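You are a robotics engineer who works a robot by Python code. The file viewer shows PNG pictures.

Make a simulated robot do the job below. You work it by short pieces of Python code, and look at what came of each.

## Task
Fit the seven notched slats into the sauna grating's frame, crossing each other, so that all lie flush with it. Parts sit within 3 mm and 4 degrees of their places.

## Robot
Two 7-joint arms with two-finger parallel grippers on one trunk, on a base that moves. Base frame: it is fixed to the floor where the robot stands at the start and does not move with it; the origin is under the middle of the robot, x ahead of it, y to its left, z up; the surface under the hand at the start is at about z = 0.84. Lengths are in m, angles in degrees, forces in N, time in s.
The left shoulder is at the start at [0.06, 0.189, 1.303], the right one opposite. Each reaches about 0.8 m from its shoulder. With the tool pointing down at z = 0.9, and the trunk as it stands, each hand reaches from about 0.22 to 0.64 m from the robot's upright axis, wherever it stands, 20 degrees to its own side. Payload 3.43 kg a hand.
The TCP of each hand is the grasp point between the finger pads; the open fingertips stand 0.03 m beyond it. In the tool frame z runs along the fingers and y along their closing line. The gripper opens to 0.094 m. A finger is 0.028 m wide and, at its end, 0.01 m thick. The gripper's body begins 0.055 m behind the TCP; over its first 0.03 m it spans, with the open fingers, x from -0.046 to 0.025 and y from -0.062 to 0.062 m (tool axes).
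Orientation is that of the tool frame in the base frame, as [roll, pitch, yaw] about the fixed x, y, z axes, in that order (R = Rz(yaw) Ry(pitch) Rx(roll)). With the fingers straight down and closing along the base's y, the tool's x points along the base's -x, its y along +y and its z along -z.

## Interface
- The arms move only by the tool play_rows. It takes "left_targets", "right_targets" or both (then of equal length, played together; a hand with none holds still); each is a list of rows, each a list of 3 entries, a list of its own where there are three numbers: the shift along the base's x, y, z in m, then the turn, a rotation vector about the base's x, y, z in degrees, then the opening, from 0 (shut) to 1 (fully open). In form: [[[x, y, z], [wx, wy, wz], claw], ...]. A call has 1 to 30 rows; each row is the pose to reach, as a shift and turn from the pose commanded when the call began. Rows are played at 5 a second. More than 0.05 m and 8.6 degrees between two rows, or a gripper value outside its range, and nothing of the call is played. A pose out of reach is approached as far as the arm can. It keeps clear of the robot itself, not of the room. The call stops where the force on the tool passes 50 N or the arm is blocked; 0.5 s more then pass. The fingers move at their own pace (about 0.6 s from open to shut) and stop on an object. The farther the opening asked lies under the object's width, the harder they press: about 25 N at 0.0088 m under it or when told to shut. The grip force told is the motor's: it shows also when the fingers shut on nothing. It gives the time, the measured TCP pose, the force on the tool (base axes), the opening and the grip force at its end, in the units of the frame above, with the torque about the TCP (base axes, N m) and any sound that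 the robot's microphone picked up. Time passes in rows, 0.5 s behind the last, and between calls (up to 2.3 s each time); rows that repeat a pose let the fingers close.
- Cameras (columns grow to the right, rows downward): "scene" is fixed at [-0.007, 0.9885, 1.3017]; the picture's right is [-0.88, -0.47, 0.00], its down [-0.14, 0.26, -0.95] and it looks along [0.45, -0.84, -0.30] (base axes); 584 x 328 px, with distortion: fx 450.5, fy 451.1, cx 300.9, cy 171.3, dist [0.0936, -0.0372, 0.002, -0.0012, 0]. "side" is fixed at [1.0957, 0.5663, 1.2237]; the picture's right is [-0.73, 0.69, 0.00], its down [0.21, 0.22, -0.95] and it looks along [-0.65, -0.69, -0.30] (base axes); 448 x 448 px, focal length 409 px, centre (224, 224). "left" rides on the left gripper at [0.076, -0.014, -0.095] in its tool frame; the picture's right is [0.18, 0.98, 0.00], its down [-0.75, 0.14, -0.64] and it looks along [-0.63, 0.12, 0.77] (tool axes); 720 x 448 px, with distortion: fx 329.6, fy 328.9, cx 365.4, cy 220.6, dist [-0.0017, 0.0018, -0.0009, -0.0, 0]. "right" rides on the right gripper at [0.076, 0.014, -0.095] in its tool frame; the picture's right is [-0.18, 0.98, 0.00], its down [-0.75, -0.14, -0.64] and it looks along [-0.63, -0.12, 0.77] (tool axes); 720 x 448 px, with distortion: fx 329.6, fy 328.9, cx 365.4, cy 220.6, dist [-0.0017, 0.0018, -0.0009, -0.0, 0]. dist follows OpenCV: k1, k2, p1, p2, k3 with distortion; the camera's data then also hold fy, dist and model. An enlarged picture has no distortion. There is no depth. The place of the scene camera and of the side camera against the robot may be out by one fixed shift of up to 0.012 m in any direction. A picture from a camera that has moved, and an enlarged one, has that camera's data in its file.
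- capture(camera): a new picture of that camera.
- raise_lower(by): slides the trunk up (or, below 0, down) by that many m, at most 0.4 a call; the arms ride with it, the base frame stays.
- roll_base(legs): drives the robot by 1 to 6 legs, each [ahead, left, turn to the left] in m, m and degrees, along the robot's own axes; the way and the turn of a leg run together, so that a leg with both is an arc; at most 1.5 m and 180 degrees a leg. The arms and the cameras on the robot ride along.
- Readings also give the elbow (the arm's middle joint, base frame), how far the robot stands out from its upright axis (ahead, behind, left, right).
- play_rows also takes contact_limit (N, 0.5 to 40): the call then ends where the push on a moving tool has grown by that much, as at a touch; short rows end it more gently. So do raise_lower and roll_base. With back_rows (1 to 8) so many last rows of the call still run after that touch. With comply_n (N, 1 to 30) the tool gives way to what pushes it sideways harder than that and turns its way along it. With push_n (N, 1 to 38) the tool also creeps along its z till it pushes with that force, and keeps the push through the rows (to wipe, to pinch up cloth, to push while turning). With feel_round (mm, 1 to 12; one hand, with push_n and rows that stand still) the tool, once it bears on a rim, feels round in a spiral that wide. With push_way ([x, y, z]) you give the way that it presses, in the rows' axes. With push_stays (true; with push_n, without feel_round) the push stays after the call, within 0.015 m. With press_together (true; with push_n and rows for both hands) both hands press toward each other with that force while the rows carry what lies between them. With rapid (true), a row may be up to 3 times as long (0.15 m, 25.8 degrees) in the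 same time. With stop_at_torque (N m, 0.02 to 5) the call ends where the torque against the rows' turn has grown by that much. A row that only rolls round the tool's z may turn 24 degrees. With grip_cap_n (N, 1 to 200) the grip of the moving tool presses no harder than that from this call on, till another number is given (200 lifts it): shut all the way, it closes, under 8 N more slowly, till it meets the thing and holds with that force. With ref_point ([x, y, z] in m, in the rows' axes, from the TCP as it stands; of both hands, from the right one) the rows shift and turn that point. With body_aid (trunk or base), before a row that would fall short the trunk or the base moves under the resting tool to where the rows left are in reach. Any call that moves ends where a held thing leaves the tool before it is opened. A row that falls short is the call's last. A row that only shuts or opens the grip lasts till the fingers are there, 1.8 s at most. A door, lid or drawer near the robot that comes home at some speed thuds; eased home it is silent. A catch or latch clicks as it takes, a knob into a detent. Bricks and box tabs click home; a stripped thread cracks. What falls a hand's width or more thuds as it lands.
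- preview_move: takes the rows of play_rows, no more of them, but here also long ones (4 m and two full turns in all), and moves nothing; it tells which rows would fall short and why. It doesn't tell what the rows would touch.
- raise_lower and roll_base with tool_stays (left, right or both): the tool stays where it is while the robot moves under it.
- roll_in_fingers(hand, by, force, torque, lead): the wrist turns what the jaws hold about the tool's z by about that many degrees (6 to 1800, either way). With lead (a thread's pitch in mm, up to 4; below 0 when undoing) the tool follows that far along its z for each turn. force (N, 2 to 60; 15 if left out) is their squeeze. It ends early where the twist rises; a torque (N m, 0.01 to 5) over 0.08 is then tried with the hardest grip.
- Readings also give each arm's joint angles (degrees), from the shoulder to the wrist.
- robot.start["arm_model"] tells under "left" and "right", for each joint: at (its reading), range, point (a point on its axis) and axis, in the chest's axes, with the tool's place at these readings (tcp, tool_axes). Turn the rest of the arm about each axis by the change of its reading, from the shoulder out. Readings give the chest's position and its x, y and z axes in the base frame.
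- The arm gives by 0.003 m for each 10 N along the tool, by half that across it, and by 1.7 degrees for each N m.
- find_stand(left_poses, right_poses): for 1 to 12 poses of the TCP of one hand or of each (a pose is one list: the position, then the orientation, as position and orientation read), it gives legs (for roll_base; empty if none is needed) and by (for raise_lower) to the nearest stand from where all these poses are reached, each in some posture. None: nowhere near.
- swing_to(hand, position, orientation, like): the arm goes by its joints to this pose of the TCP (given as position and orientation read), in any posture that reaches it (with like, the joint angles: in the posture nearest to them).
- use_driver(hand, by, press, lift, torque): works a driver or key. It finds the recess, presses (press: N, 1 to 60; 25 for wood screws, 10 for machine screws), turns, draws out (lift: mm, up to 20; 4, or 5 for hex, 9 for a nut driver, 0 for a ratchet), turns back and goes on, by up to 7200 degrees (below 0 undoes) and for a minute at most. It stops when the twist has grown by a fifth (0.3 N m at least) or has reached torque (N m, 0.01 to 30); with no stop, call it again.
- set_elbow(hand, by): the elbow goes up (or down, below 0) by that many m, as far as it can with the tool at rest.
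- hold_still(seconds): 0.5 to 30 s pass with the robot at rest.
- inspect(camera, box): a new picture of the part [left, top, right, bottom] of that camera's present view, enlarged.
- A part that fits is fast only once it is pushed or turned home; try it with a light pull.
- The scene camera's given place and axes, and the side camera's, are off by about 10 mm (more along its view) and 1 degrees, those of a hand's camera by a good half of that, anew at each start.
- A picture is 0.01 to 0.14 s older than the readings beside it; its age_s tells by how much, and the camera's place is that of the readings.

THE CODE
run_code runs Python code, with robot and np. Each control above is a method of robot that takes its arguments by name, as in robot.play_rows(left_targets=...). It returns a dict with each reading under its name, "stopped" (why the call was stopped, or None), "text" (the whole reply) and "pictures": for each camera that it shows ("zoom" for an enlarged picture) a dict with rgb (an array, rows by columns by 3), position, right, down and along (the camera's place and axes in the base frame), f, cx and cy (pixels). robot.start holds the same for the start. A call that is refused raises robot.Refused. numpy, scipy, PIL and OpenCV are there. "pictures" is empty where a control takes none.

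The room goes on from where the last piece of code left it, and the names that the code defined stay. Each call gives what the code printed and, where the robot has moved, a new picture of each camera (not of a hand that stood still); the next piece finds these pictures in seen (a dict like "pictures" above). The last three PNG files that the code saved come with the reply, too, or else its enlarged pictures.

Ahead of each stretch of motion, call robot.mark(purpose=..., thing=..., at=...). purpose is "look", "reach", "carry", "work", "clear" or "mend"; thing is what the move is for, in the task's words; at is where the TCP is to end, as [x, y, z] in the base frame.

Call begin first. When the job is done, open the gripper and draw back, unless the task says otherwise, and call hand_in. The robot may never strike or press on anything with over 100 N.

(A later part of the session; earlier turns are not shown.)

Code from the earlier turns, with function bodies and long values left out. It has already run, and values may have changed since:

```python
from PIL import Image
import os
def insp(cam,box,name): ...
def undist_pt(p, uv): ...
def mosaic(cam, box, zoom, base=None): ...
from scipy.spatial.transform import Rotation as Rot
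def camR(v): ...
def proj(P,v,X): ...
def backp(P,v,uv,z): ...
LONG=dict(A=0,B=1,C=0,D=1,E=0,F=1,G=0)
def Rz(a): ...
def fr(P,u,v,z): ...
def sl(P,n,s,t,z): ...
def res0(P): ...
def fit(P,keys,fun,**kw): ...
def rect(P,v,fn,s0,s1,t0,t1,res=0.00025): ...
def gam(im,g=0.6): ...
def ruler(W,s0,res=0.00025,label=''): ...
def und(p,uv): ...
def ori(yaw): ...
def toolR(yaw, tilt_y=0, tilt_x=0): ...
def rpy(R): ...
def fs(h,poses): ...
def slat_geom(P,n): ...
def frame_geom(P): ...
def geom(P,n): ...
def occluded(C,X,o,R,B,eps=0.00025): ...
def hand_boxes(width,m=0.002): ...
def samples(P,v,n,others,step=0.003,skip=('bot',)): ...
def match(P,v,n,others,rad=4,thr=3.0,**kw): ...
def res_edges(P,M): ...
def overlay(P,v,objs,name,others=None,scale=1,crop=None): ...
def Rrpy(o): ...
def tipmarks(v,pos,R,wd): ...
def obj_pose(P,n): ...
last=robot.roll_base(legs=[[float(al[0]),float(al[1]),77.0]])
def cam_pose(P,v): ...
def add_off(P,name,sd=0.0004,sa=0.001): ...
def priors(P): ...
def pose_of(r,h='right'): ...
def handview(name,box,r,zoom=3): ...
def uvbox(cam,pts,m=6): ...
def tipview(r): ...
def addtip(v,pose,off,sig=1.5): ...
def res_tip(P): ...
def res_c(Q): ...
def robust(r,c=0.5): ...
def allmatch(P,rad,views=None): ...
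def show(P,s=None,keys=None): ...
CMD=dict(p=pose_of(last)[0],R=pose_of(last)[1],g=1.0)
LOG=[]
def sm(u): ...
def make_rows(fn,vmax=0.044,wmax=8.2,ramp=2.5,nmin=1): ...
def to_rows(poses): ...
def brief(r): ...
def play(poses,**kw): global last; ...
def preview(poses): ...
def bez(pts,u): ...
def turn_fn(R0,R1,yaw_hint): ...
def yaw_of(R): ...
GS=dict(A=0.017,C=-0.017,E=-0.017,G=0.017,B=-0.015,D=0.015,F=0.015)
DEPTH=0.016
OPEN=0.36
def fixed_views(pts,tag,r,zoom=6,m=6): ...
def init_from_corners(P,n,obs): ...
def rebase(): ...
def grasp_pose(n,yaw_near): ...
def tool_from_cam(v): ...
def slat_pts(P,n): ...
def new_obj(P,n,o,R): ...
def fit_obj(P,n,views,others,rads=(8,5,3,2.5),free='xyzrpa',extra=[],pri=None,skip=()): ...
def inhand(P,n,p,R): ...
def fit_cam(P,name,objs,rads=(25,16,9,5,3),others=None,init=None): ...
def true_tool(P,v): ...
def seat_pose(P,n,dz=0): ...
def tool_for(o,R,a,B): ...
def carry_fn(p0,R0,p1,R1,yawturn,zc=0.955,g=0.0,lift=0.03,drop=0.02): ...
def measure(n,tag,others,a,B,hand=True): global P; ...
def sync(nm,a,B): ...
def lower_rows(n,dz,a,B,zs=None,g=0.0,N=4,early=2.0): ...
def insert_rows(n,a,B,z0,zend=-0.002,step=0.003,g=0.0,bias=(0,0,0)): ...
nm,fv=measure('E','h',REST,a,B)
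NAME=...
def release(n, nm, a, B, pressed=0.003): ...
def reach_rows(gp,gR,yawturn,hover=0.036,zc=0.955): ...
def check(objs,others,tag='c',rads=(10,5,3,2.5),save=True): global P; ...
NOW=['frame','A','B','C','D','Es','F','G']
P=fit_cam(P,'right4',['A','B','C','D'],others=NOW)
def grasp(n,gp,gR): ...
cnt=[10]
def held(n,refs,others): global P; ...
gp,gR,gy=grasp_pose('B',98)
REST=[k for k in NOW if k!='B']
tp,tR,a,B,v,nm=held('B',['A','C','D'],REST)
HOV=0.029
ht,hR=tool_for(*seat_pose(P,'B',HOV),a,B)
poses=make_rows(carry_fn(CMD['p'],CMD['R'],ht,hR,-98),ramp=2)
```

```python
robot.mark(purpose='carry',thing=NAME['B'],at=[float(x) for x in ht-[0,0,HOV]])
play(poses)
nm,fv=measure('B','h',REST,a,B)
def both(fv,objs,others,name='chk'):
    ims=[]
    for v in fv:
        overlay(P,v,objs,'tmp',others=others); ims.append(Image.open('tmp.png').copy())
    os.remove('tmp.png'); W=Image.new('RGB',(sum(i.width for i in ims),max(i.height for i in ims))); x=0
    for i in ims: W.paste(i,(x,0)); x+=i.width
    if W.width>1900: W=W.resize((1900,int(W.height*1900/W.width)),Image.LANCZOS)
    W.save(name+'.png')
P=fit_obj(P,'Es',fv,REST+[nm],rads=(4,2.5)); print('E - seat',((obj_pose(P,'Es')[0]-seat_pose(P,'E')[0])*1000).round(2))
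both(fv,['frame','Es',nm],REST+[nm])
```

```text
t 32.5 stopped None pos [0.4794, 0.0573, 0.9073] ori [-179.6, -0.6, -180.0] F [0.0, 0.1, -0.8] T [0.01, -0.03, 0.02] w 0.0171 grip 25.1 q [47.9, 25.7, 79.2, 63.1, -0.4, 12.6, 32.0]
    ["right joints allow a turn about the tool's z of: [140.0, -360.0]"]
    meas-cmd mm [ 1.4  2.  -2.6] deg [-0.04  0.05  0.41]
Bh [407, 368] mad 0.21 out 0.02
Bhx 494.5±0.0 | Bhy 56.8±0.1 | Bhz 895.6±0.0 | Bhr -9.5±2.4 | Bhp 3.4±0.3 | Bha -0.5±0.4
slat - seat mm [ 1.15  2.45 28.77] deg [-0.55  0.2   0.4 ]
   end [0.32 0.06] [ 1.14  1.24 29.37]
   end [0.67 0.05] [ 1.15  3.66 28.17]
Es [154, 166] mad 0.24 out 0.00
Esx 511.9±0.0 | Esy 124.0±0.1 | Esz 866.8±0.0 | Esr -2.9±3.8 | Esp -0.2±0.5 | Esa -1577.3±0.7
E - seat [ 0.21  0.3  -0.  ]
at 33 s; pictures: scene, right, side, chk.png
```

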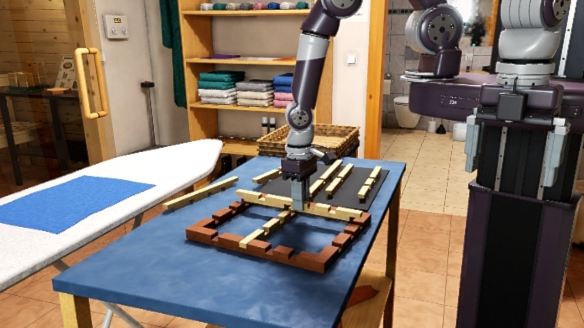

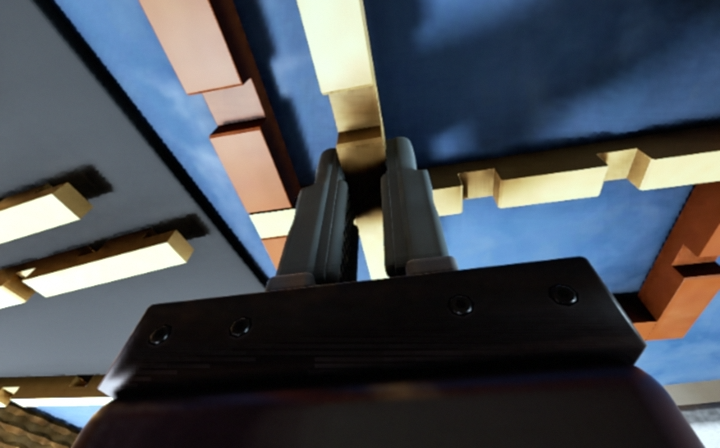

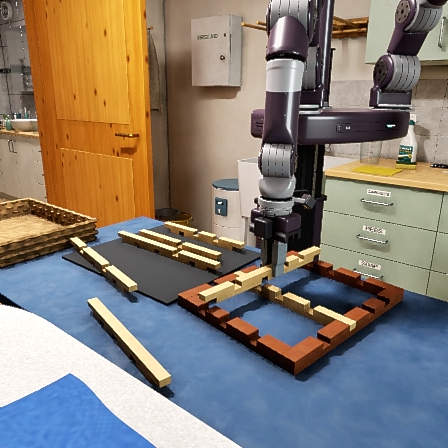

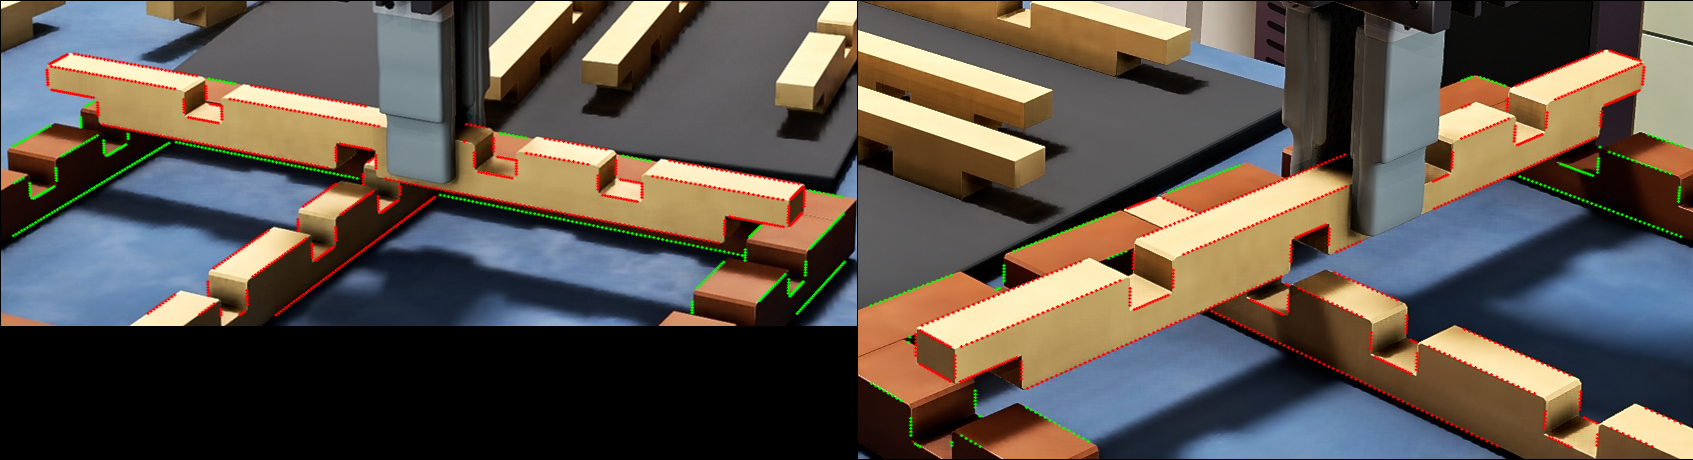

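```python
sync(nm,a,B)
def lower_rows(n,dz,a,B,g=0.0,prof=((0.7,0.08),(1,0.25),(1,0.55),(1,0.85),(1,1))):
    p1,R1=tool_for(*seat_pose(P,n,dz),a,B); p0=CMD['p'].copy(); tf=turn_fn(CMD['R'],R1,0)
    return [(p0+(p1-p0)*np.array([e,e,z]),tf(e),g) for e,z in prof]
play(lower_rows('B',0.0145,a,B),contact_limit=6)
nm,fv=measure('B','h',REST,a,B)
both(fv,[nm],REST+[nm])
```

```text
t 34.0 stopped None pos [0.4787, 0.0537, 0.8921] ori [-179.7, -0.2, 179.4] F [-0.2, 0.3, -0.7] T [0.0, -0.02, 0.02] w 0.0171 grip 25.4 q [48.4, 28.8, 79.6, 61.2, -0.7, 10.7, 32.3]
    ["right joints allow a turn about the tool's z of: [140.0, -200.0]"]
    meas-cmd mm [ 0.7 -1.6 -3.3] deg [ 0.05 -0.35 -0.19]
Bh [371, 347] mad 0.24 out 0.02
Bhx 493.8±0.0 | Bhy 52.0±0.1 | Bhz 879.6±0.0 | Bhr -9.9±2.5 | Bhp -7.3±0.3 | Bha -12.6±0.4
slat - seat mm [ 0.38 -2.32 12.77] deg [-0.57 -0.41 -0.3 ]
   end [0.32 0.06] [ 0.4  -1.42 11.49]
   end [0.67 0.05] [ 0.37 -3.23 14.05]
at 34 s; pictures: scene, right, side, chk.png
```

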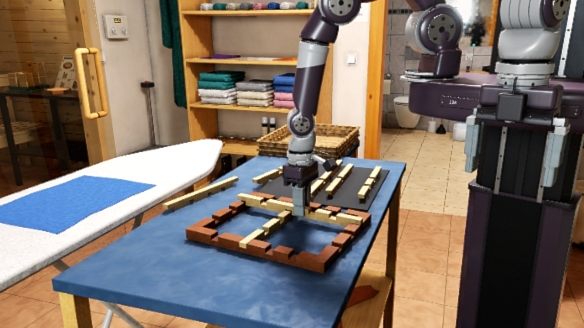

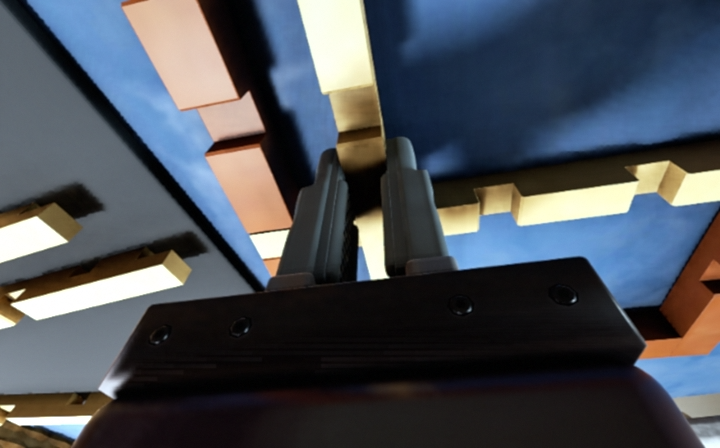

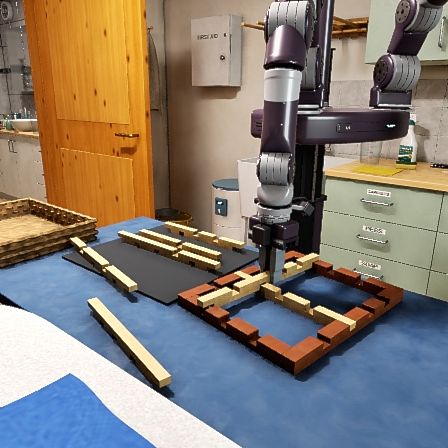

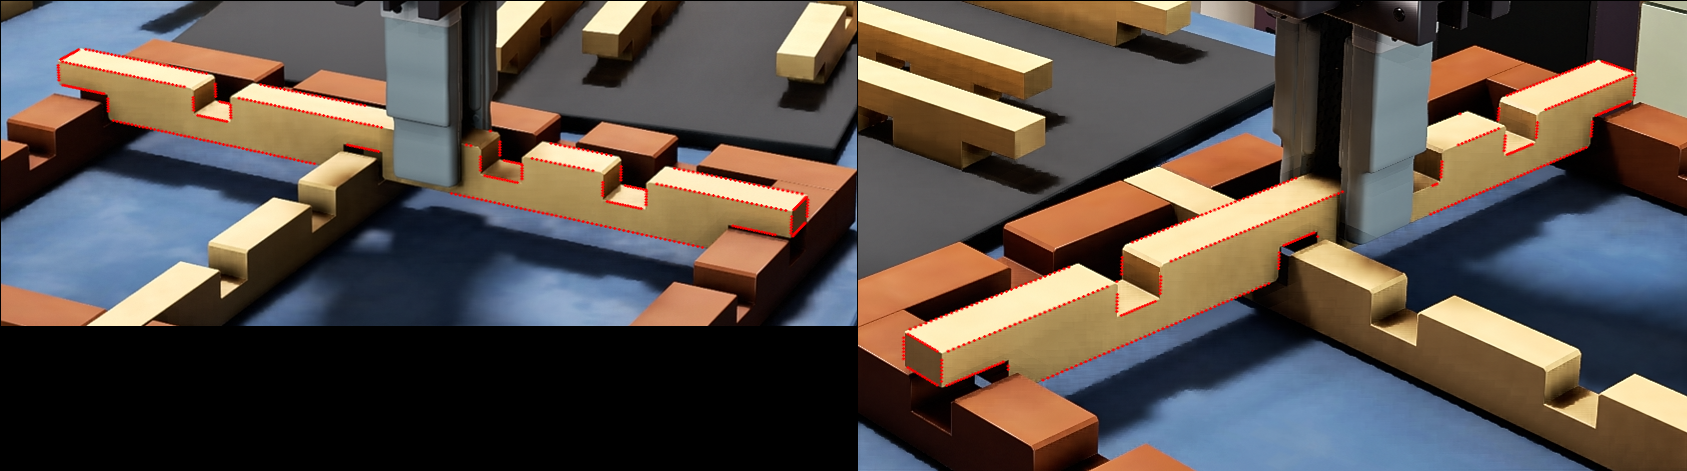

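```python
for r in LOG: print(r['clock'],r['chest position'],np.round(np.degrees(np.arctan2(r['chest axes'][0][1],r['chest axes'][0][0])),2),r['chest axes'][2],r['robot x, y, heading'],r['left_position'])
last=robot.hold_still(seconds=1.0); brief(last); r=last
print(r['clock'],r['chest position'],r['chest axes'],r['robot x, y, heading'],r['left_position'])
nm,fv=measure('B','h',REST,a,B)
both(fv,[nm],REST+[nm])
```

```text
9.4 [0.0278, -0.1248, 1.3029] 79.44 [0.0017, -0.0001, 1.0] [0.0247, -0.1221, 79.3] [0.0155, 0.2883, 1.1257]
12.0 [0.0279, -0.1245, 1.3029] 79.44 [0.0018, 0.0001, 1.0] [0.0247, -0.1221, 79.3] [0.0155, 0.2885, 1.1256]
18.1 [0.0265, -0.1233, 1.3037] 79.44 [0.0015, 0.0013, 1.0] [0.0247, -0.1221, 79.3] [0.0164, 0.2882, 1.1259]
19.4 [0.0266, -0.1232, 1.3037] 79.44 [0.0016, 0.0014, 1.0] [0.0247, -0.1221, 79.3] [0.0165, 0.2882, 1.126]
21.4 [0.026, -0.1251, 1.3019] 79.44 [0.0011, 0.001, 1.0] [0.0247, -0.1221, 79.3] [0.0162, 0.288, 1.1259]
22.9 [0.0264, -0.1248, 1.3018] 79.44 [0.0014, 0.0013, 1.0] [0.0247, -0.1221, 79.3] [0.0164, 0.2883, 1.1259]
25.9 [0.0254, -0.1253, 1.3025] 79.44 [0.0012, 0.0, 1.0] [0.0247, -0.1221, 79.3] [0.0147, 0.2885, 1.1269]
28.6 [0.0255, -0.1255, 1.3025] 79.44 [0.0013, -0.0002, 1.0] [0.0247, -0.1221, 79.3] [0.0147, 0.2883, 1.1269]
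32.5 [0.0262, -0.124, 1.3022] 79.44 [0.0014, 0.0007, 1.0] [0.0247, -0.1221, 79.3] [0.0149, 0.2889, 1.1267]
34.0 [0.0261, -0.1236, 1.3022] 79.44 [0.0013, 0.001, 1.0] [0.0247, -0.1221, 79.3] [0.0161, 0.2888, 1.1257]
t 35.0 stopped None pos [0.4788, 0.054, 0.8919] ori [-179.7, -0.2, 179.5] F [0.1, 0.0, -0.9] T [0.01, 0.01, 0.0] w 0.0171 grip 24.6 q [48.4, 28.9, 79.5, 61.1, -0.7, 10.7, 32.2]
    meas-cmd mm [ 0.8 -1.3 -3.5] deg [ 0.05 -0.35 -0.09]
35.0 [0.0261, -0.1236, 1.3022] [[0.1833, 0.9831, -0.0013], [-0.9831, 0.1833, 0.0011], [0.0013, 0.001, 1.0]] [0.0247, -0.1221, 79.3] [0.0163, 0.2888, 1.1257]
Bh [365, 333] mad 0.23 out 0.02
Bhx 493.6±0.0 | Bhy 52.5±0.1 | Bhz 879.6±0.0 | Bhr -9.3±2.5 | Bhp -9.3±0.3 | Bha -11.4±0.4
slat - seat mm [ 0.21 -1.82 12.74] deg [-0.54 -0.53 -0.23]
   end [0.32 0.06] [ 0.22 -1.12 11.11]
   end [0.67 0.05] [ 0.19 -2.53 14.37]
at 35 s; pictures: scene, side, chk.png
```

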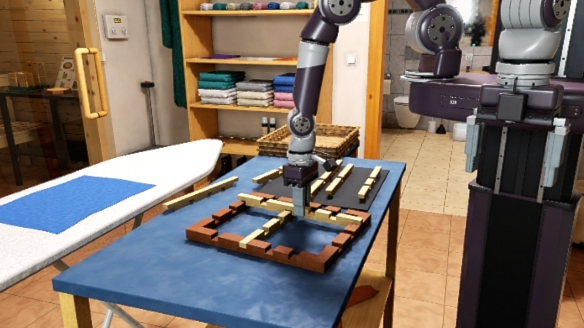

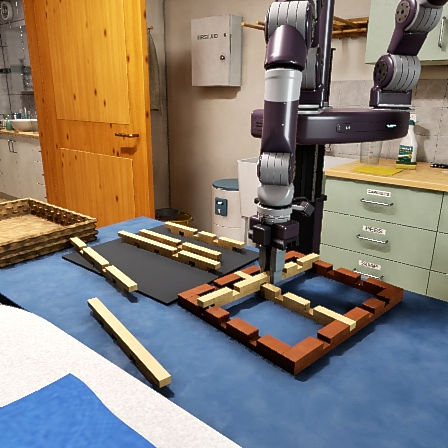

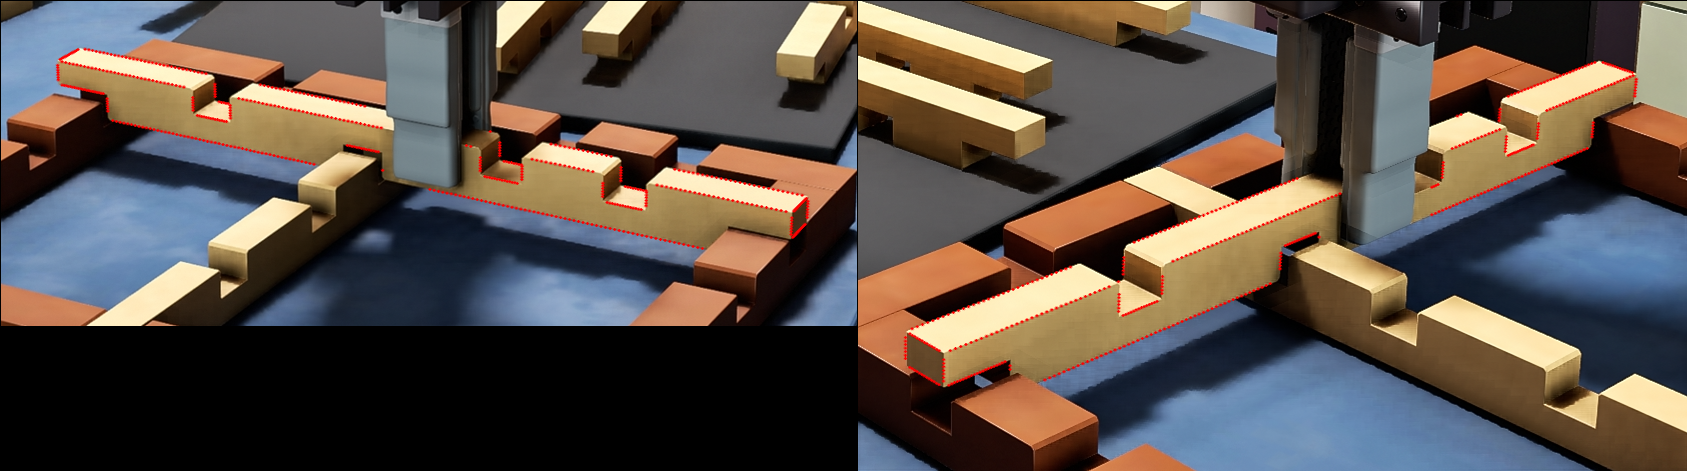

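```python
def sync(nm,a,B,gain=1.0):
    o,R=obj_pose(P,nm); so,sR=seat_pose(P,nm[0]); d=o-so
    rv=Rot.from_matrix(R@sR.T).as_rotvec()
    ax=sR[:,0]; rv=rv-0.5*(rv@ax)*ax   # roll about the slat is measured poorly
    p,Rt=tool_for(so+d*np.array([gain,gain,1]),Rot.from_rotvec(rv*gain).as_matrix()@sR,a,B); CMD.update(p=p,R=Rt)
def insert_rows(n,a,B,z0,zend=-0.003,g=0.0,hold=1):
    zs=[z0]*hold; z=z0
    while z>zend:
        z-=0.002 if (z>0.0095 or z<0.004) else 0.003; zs.append(max(z,zend))
    return [(*tool_for(*seat_pose(P,n,z),a,B),g) for z in zs]
def dz_of(nm): return obj_pose(P,nm)[0][2]-seat_pose(P,nm[0])[0][2]
sync(nm,a,B,0.67)
robot.mark(purpose='work',thing=NAME['B']+': press it into its seats',at=[float(x) for x in tool_for(*seat_pose(P,'B'),a,B)[0]])
r=play(insert_rows('B',a,B,dz_of(nm),hold=2),contact_limit=8)
nm,fv=measure('B','h',REST,a,B)
both(fv,['frame'],REST+[nm])
```

```text
t 37.3 stopped None pos [0.4781, 0.053, 0.8803] ori [179.9, -0.7, 179.6] F [0.4, 2.4, 4.3] T [0.02, 0.18, 0.12] w 0.0171 grip 25.0 q [48.7, 32.5, 78.9, 58.8, 2.5, 10.3, 28.6]
    ["right joints allow a turn about the tool's z of: [300.0, -200.0]"]
    meas-cmd mm [ 0.1 -2.3  2.4] deg [0.46 0.15 0.  ]
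Bh [269, 244] mad 0.22 out 0.02
Bhx 493.1±0.1 | Bhy 52.6±0.1 | Bhz 866.7±0.0 | Bhr -3.2±2.7 | Bhp 0.1±0.4 | Bha -8.2±0.6
slat - seat mm [-0.28 -1.68 -0.17] deg [-0.18  0.01 -0.05]
   end [0.32 0.06] [-0.28 -1.54 -0.15]
   end [0.67 0.05] [-0.28 -1.83 -0.19]
at 37 s; pictures: scene, right, side, chk.png
```

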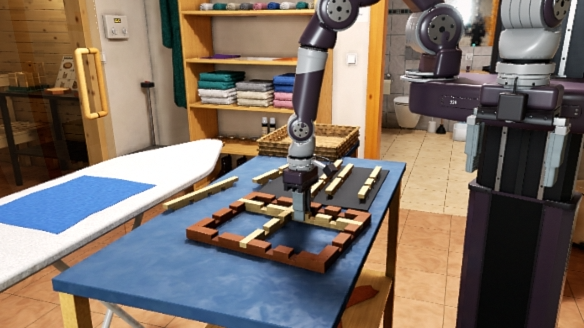

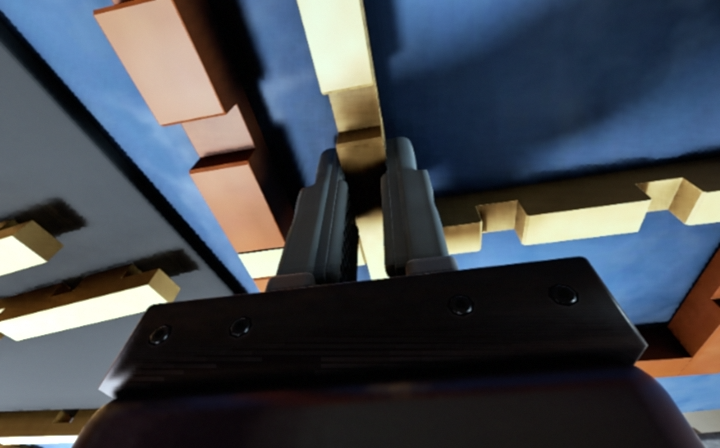

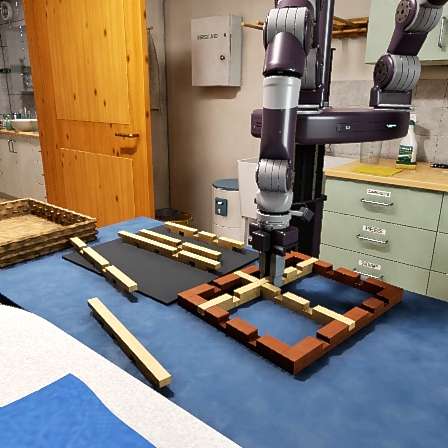

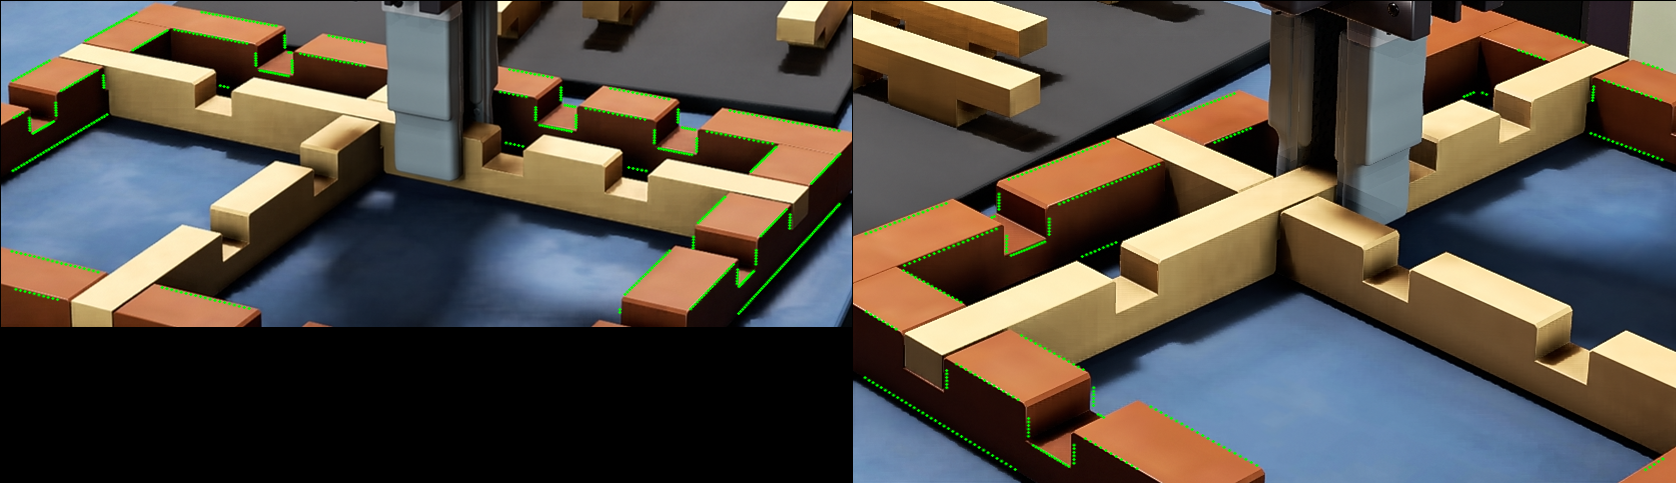

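```python
def fit_frame(fv,others,rads=(5,3,2.5)):
    global P
    old=(P['fx'],P['fy'],P['fa'])
    for rad in rads:
        M=[m for v in fv for m in [match(P,v,'frame',others,rad=rad,skip=())] if m and len(m['idx'])]
        P,s=fit(P,['fx','fy','fa'],lambda Q:robust(res_edges(Q,M)),max_nfev=10)
    r=res_edges(P,M); print('frame',[len(m['idx']) for m in M],'mad %.2f'%(1.48*np.median(np.abs(r))),'moved',np.round([(P['fx']-old[0])*1000,(P['fy']-old[1])*1000,np.degrees(P['fa']-old[2])],2),'at',np.round([P['fx'],P['fy'],np.degrees(P['fa'])],4))
def frame_pts():
    o,R=obj_pose(P,'frame'); return np.array([o+R@[i*.176,j*.141,k] for i in(-1,1) for j in(-1,1) for k in(0,-.024)])
def survey(placed,others):
    global P
    fv=fixed_views(frame_pts(),'s',last,m=5)
    fit_frame(fv,others)
    for n in placed:
        new_obj(P,n+'s',*seat_pose(P,n))
    for n in placed:
        import io,contextlib
        with contextlib.redirect_stdout(io.StringIO()) as f: P=fit_obj(P,n+'s',fv,others,rads=(4,2.5,2))
        o,R=obj_pose(P,n+'s'); so,sR=seat_pose(P,n); L=P['Ll'] if LONG[n] else P['Ls']
        print(n,'ends - seat mm',[((o+R@[e*L/2,0,0]-so-sR@[e*L/2,0,0])*1000).round(1).tolist() for e in(-1,1)],f.getvalue().split('\n')[0])
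    return fv
fit_frame(fv,REST+[nm]); print('B - seat',((obj_pose(P,nm)[0]-seat_pose(P,'B')[0])*1000).round(2))
new_obj(P,'Bs',*obj_pose(P,nm))
release('B',nm,a,B)
NOW=['frame','A','Bs','C','D','Es','F','G']
def grasp_pose(n,yaw_near):
    o,R=obj_pose(P,n); a=np.degrees(P[n+'a']); yaw=a+180*round((yaw_near-a)/180); Rt=toolR(yaw)
    return o+R@np.array([GS[n[0]],0,0])+np.array([0,0,0.03-DEPTH])+Rt[:,1]*0.00075,Rt,yaw
gp,gR,gy=grasp_pose('A',-82); print(gp,gy)
poses=reach_rows(gp,gR,gy-yaw_of(CMD['R'])); preview(poses)
robot.mark(purpose='reach',thing=NAME['A'],at=[float(x) for x in gp])
play(poses)
survey('EB',NOW)
check(['A'],NOW)
def locate(refs,others):
    global P
    cnt[0]+=1; name='right%d'%cnt[0]
    v=handview(name,[0,0,720,290],last,zoom=2); v['hands']=[(*tool_from_cam(v),last['right_width'])]
    P=fit_cam(P,name,refs,others=others)
    tp,tR=true_tool(P,v); print('true',tp.round(4),'true-cmd',((tp-CMD['p'])*1000).round(1),Rot.from_matrix(tR@CMD['R'].T).as_rotvec(degrees=True).round(2))
    return tp,tR,v
tp,tR,v=locate(['A','C','D','F'],NOW)
```

```text
frame [419, 255] mad 0.27 moved [ 0.08 -1.21 -0.01] at [ 0.494   0.1226 -0.4304]
B - seat [-0.35 -0.47 -0.17]
t 38.6 stopped None pos [0.4782, 0.0546, 0.9158] ori [179.9, -0.7, 179.6] F [-0.3, -0.3, 0.3] T [0.03, 0.02, 0.0] w 0.0339 grip 0.0 q [48.6, 23.7, 79.0, 65.4, 2.0, 12.4, 29.3]
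    ["right joints allow a turn about the tool's z of: [300.0, -200.0]"]
    meas-cmd mm [ 0.2 -0.7 -0.1] deg [0.46 0.15 0.  ]
[ 0.40196887 -0.24291609  0.88577041] -82.11546685120507
13 rows: every row is in reach
t 41.7 stopped None pos [0.403, -0.244, 0.9208] ori [179.7, 0.0, 97.6] F [-0.4, 0.4, 0.5] T [-0.01, -0.02, 0.04] w 0.0339 grip 0.1 q [118.0, 14.2, 84.9, 79.8, 11.6, 0.9, 32.3]
    ["right joints allow a turn about the tool's z of: [290.0, -360.0]"]
    meas-cmd mm [ 1.  -1.1 -1. ] deg [ 0.04 -0.3  -0.28]
frame [937, 1054] mad 0.25 moved [ 0.04  0.04 -0.01] at [ 0.494   0.1227 -0.4413]
E ends - seat mm [[0.1, 0.0, -0.1], [0.0, 0.0, -0.0]] Es [197, 208] mad 0.23 out 0.00
B ends - seat mm [[-0.4, -0.3, -0.0], [-0.4, -0.6, -0.1]] Bs [308, 276] mad 0.17 out 0.02
A [267, 349] mad 0.28 out 0.03
Ax 403.6±0.0 | Ay -259.9±0.1 | Aa 1708.0±0.4
    A moved mm [ 0.07 -0.    0.  ] deg -0.02
right12 339 mad 0.27
oright12_d0 -1.3±0.2 | oright12_d1 0.5±0.2 | oright12_d2 2.0±0.1 | oright12_a0 3.1±1.1 | oright12_a1 0.0±1.0 | oright12_a2 0.9±0.5
true [ 0.4025 -0.2433  0.923 ] true-cmd [ 0.6 -0.4  1.3] [ 0.23 -0.15 -0.2 ]
at 42 s; pictures: scene, right, side, chk.png
```

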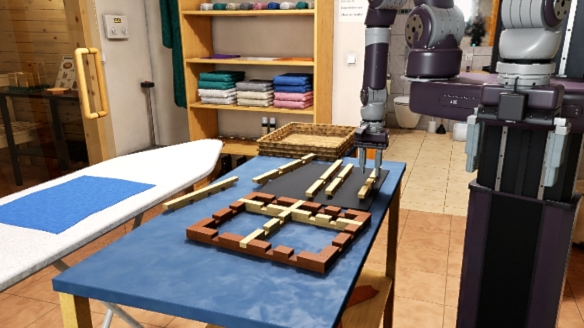

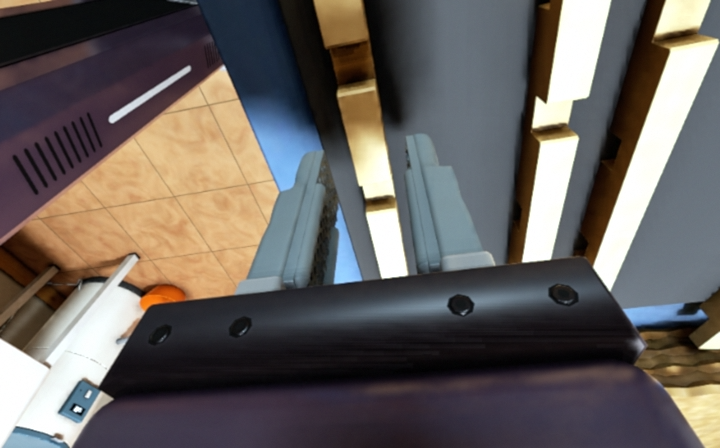

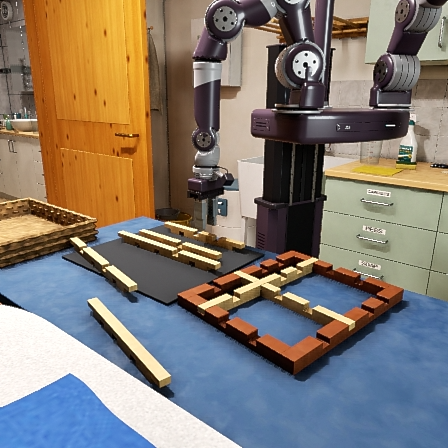

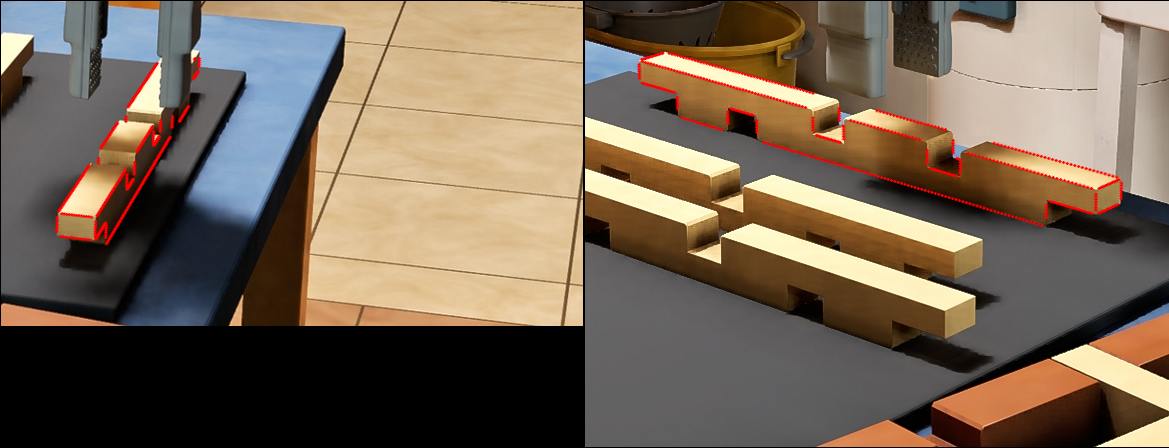

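```python
gp,gR,gy=grasp_pose('A',-82)
grasp('A',gp,gR)
REST=[k for k in NOW if k!='A']
tp,tR,a,B,v,nm=held('A',['C','D'],REST)
def carry_fn(p0,R0,p1,R1,yawturn,zc=0.95,g=0.0,bow=(0,0)):
    tf=turn_fn(R0,R1,yawturn)
    def fn(u):
        w=np.clip((u-0.1)/0.82,0,1); k=sm(w)
        xy=p0[:2]+(p1[:2]-p0[:2])*k+np.array(bow)*4*k*(1-k)
        z=p0[2]+(zc-p0[2])*np.sin(np.pi/2*np.clip(u/0.3,0,1))+(p1[2]-zc)*(1-np.cos(np.pi/2*np.clip((u-0.68)/0.32,0,1)))
        return np.array([xy[0],xy[1],z]),tf(k),g,0.016+0.028*sm(min(u/0.25,(1-u)/0.4))
    return fn
ht,hR=tool_for(*seat_pose(P,'A',HOV),a,B); print(ht,yaw_of(hR),rpy(hR))
CMD.update(p=(tp+CMD['p'])/2,R=tR)
poses=make_rows(carry_fn(CMD['p'],CMD['R'],ht,hR,-8,bow=(0.065,0)),ramp=2); preview(poses)
for q in poses: print(q[0].round(3),round(yaw_of(q[1]),1),round(np.hypot(q[0][0]-.22,q[0][1]+.099),3))
overlay(P,v,REST+[nm],'ov1',scale=0.6)
```

```text
t 43.7 stopped None pos [0.4023, -0.2443, 0.8871] ori [179.3, 0.0, 97.7] F [-0.5, 0.6, 0.2] T [-0.1, 0.02, -0.02] w 0.0171 grip 25.1 q [118.4, 17.6, 95.1, 64.5, 12.8, 2.3, 30.5]
    ["right joints allow a turn about the tool's z of: [290.0, -360.0]"]
    meas-cmd mm [ 0.3 -1.4  1.3] deg [ 0.09 -0.69 -0.16]
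Ag [188, 305] mad 0.28 out 0.04
Agx 403.4±0.0 | Agy -259.8±0.1 | Agz 872.1±0.0 | Agr -17.3±3.6 | Agp -0.5±0.3 | Aga 1704.2±0.5
moved in grasp [-0.21  0.02  0.35] deg -0.22
right13 158 mad 0.36
oright13_d0 -0.7±0.2 | oright13_d1 0.3±0.3 | oright13_d2 2.1±0.1 | oright13_a0 2.5±1.6 | oright13_a1 -0.4±1.4 | oright13_a2 1.4±0.7
true [ 0.4017 -0.2434  0.8876] true-cmd [-0.4 -0.4  1.8] [ 0.37 -0.56 -0.12]
in hand [-16.65  -0.66  15.4 ] [[1.0, 0.0017, 0.0047], [0.0017, -1.0, -0.0067], [0.0047, 0.0068, -1.0]]
[0.39150719 0.14003279 0.91130418] -90.34399196736534 [-179.61329618477683, -0.2682547837711902, 89.65600803263465]
16 rows: every row is in reach
[ 0.402 -0.243  0.891] -82.3 0.232
[ 0.402 -0.243  0.903] -82.3 0.232
[ 0.403 -0.242  0.926] -82.3 0.232
[ 0.418 -0.216  0.946] -82.8 0.23
[ 0.437 -0.178  0.95 ] -83.6 0.231
[ 0.451 -0.138  0.95 ] -84.5 0.234
[ 0.459 -0.096  0.95 ] -85.4 0.239
[ 0.462 -0.054  0.95 ] -86.3 0.246
[ 0.458 -0.011  0.95 ] -87.1 0.253
[0.448 0.03  0.95 ] -88.0 0.262
[0.433 0.068 0.95 ] -88.8 0.271
[0.417 0.1   0.947] -89.5 0.28
[0.402 0.125 0.941] -90.0 0.288
[0.392 0.14  0.928] -90.3 0.294
[0.392 0.14  0.915] -90.3 0.294
[0.392 0.14  0.911] -90.3 0.294
at 44 s; pictures: scene, right, side, ov1.png
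```

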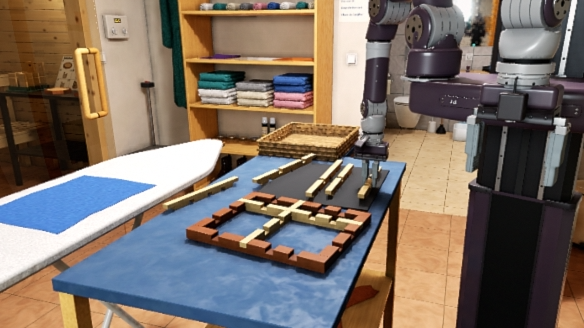

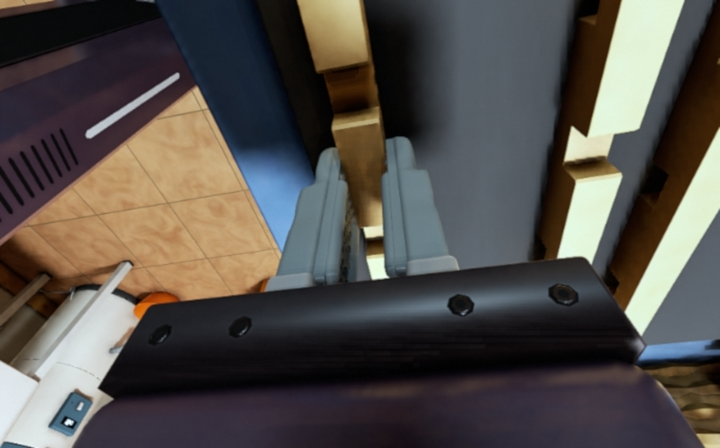

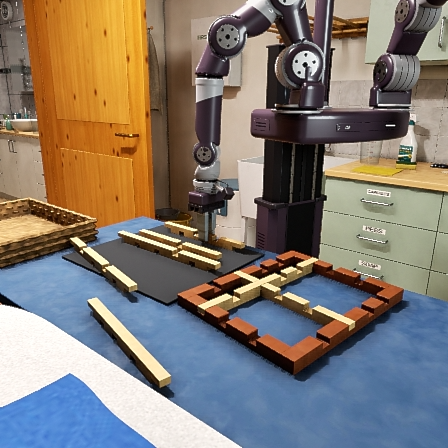

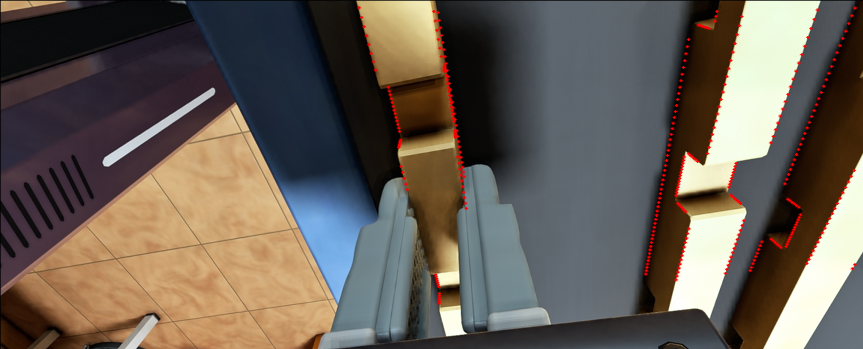

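```python
def midR(R0,R1,k=0.5): return Rot.from_rotvec(Rot.from_matrix(R1@R0.T).as_rotvec()*k).as_matrix()@R0
CMD.update(R=midR(gR,tR))
B=B@Rot.from_rotvec([-np.arctan2(B[1,2],-B[2,2])*0,0,0]).as_matrix()
def noroll(B):
    # the pads set the roll: keep only the slat's direction in the hand
    s=B[:,0]; z=np.array([0,0,-1.]); z=z-(z@s)*s; z/=np.linalg.norm(z); return np.stack([s,np.cross(z,s),z],1)
B=noroll(B); ht,hR=tool_for(*seat_pose(P,'A',HOV),a,B)
poses=make_rows(carry_fn(CMD['p'],CMD['R'],ht,hR,-8,bow=(0.065,0)),ramp=2)
robot.mark(purpose='carry',thing=NAME['A'],at=[float(x) for x in ht-[0,0,HOV]])
play(poses)
nm,fv=measure('A','h',REST,a,B)
fit_frame(fv,REST+[nm])
both(fv,['frame',nm],REST+[nm])
```

```text
t 48.0 stopped None pos [0.391, 0.1363, 0.909] ori [179.8, -0.2, 89.7] F [0.6, 0.6, -1.4] T [0.03, -0.02, 0.03] w 0.0171 grip 24.1 q [24.9, 38.1, 55.0, 86.7, 76.0, -0.1, 68.8]
    ["right joints allow a turn about the tool's z of: [190.0, -360.0]"]
    meas-cmd mm [-0.4 -3.7 -2.3] deg [-0.07 -0.2   0.04]
Ah [253, 335] mad 0.30 out 0.05
Ahx 391.8±0.0 | Ahy 119.8±0.0 | Ahz 894.9±0.0 | Ahr -7.2±2.6 | Ahp -1.6±0.2 | Aha 1564.5±0.3
slat - seat mm [ 1.13 -3.66 28.07] deg [ 0.09 -0.41  0.08]
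   end [ 0.39 -0.02] [ 1.33 -3.66 27.84]
   end [0.39 0.26] [ 0.94 -3.66 28.3 ]
frame [303, 170] mad 0.29 moved [-0.05 -0.02 -0.01] at [ 0.494   0.1226 -0.4492]
at 48 s; pictures: scene, right, side, chk.png
```

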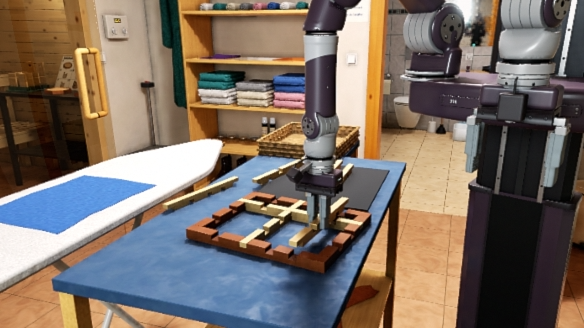

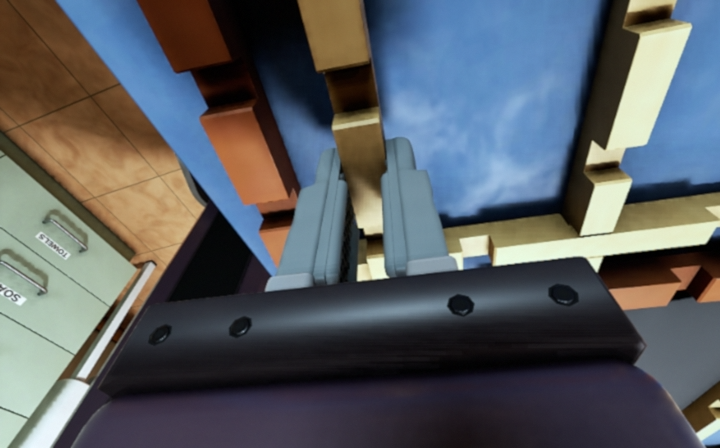

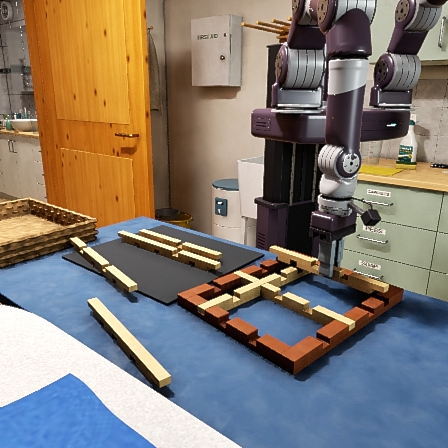

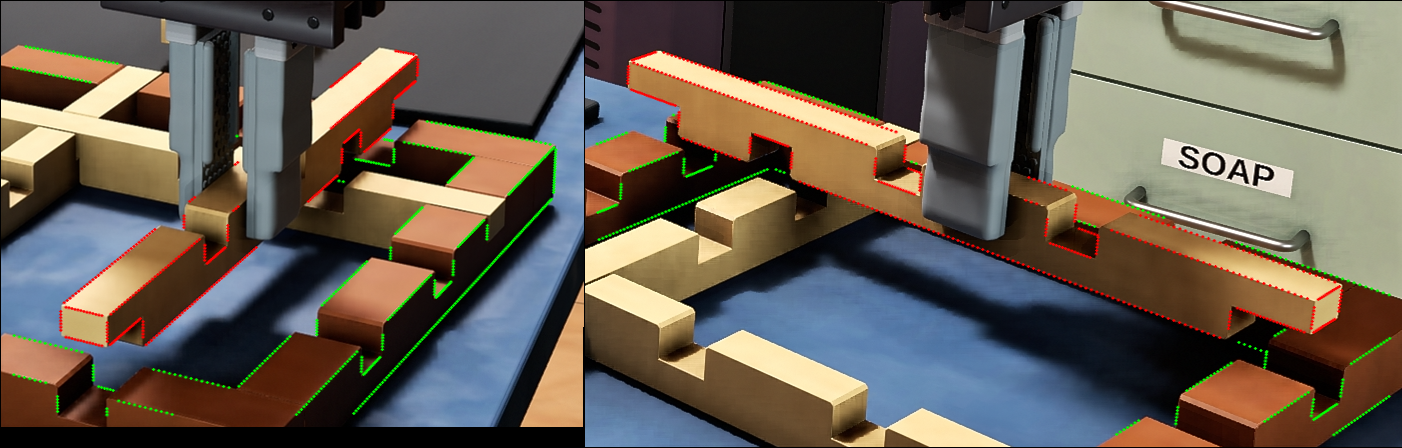

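```python
def sync(nm,a,B,gain=1.0,tilt=0.4):
    """set the commanded pose so that the next rows take out gain * the measured error"""
    o,R=obj_pose(P,nm); so,sR=seat_pose(P,nm[0]); d=o-so
    rv=Rot.from_matrix(R@sR.T).as_rotvec(); ay=sR[:,1]
    rv=np.array([0,0,rv[2]*gain])+tilt*(rv@ay)*ay
    p,Rt=tool_for(so+d*np.array([gain,gain,1]),Rot.from_rotvec(rv).as_matrix()@sR,a,B); CMD.update(p=p,R=Rt)
sync(nm,a,B,0.8,0)
play(lower_rows('A',0.0155,a,B,prof=((0.45,0.04),(0.85,0.12),(1,0.3),(1,0.6),(1,0.87),(1,1))),contact_limit=6)
nm,fv=measure('A','h',REST,a,B)
both(fv,[nm],REST+[nm])
```

```text
t 49.8 stopped None pos [0.3907, 0.1412, 0.8962] ori [179.8, -0.2, 89.7] F [-0.5, 0.2, -0.2] T [0.0, 0.01, 0.03] w 0.0171 grip 24.4 q [24.4, 40.8, 55.3, 83.7, 76.2, -0.1, 69.1]
    ["right joints allow a turn about the tool's z of: [190.0, -360.0]"]
    meas-cmd mm [-0.7  1.2 -1.6] deg [-0.07 -0.2   0.05]
Ah [234, 313] mad 0.26 out 0.03
Ahx 391.3±0.0 | Ahy 123.4±0.1 | Ahz 881.8±0.0 | Ahr -2.2±2.7 | Ahp 0.5±0.2 | Aha 1563.0±0.3
slat - seat mm [ 0.67 -0.08 15.01] deg [-0.03 -0.12  0.  ]
   end [ 0.39 -0.02] [ 0.68 -0.08 15.08]
   end [0.39 0.26] [ 0.67 -0.08 14.95]
at 50 s; pictures: scene, right, side, chk.png
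```

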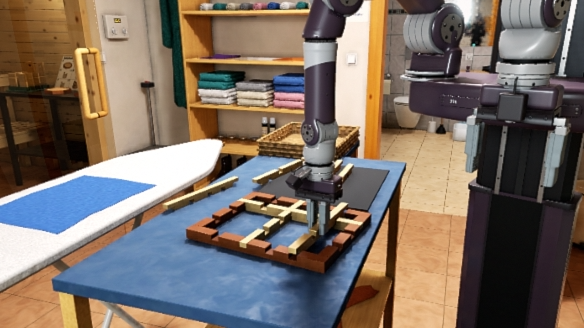

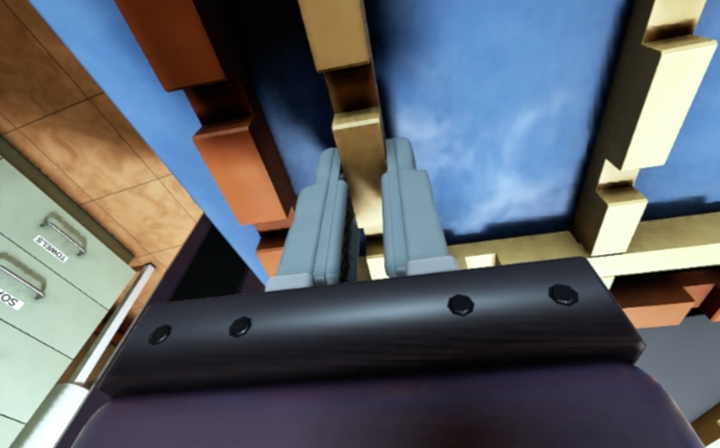

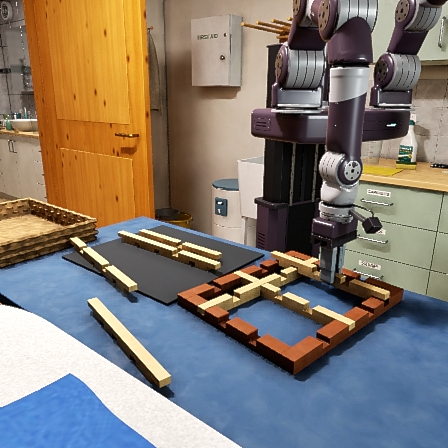

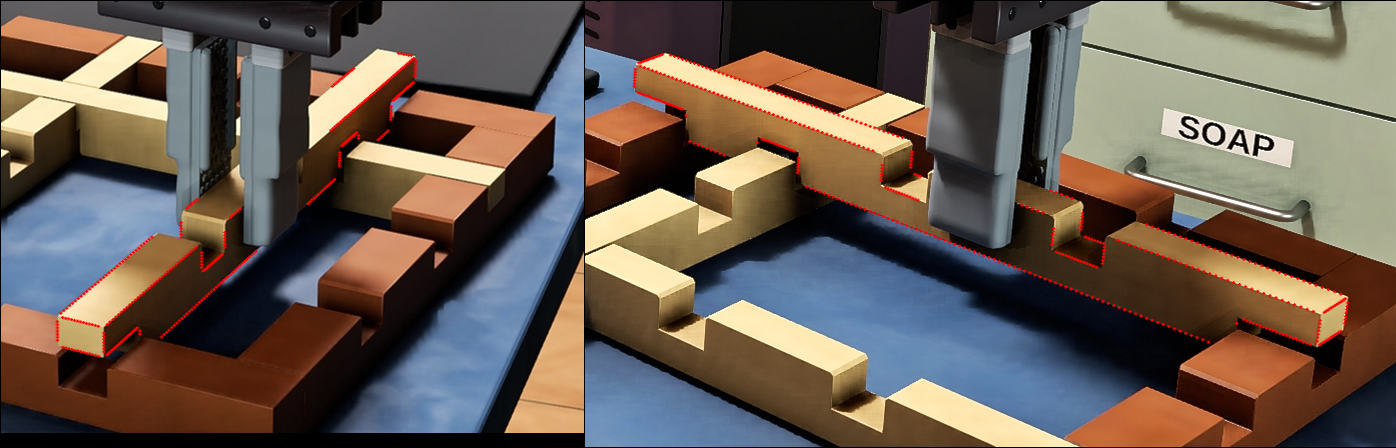

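```python
sync(nm,a,B,0.9,0)
robot.mark(purpose='work',thing=NAME['A']+': press it into its seats',at=[float(x) for x in tool_for(*seat_pose(P,'A'),a,B)[0]])
r=play(insert_rows('A',a,B,dz_of(nm)-0.001,hold=1),contact_limit=8)
nm,fv=measure('A','h',REST,a,B)
fit_frame(fv,REST+[nm])
both(fv,['frame'],REST+[nm])
```

```text
t 52.0 stopped None pos [0.3906, 0.1422, 0.8817] ori [-180.0, -0.1, 89.8] F [-1.9, -0.2, 5.8] T [-0.06, 0.1, -0.02] w 0.0171 grip 24.6 q [24.6, 43.4, 56.7, 79.7, 76.1, 0.1, 69.0]
    ["right joints allow a turn about the tool's z of: [190.0, -360.0]"]
    meas-cmd mm [-0.8  2.2  2.4] deg [-0.17  0.    0.15]
Ah [99, 199] mad 0.22 out 0.02
Ahx 391.0±0.0 | Ahy 123.7±0.1 | Ahz 866.8±0.0 | Ahr 2.6±3.5 | Ahp 0.1±0.4 | Aha 1563.6±0.6
slat - seat mm [ 0.46  0.25 -0.07] deg [-0.    0.15  0.04]
   end [ 0.39 -0.02] [ 0.55  0.25 -0.06]
   end [0.39 0.26] [ 0.36  0.25 -0.09]
frame [331, 275] mad 0.23 moved [0.05 0.01 0.03] at [ 0.494   0.1227 -0.4215]
at 52 s; pictures: scene, right, side, chk.png
```

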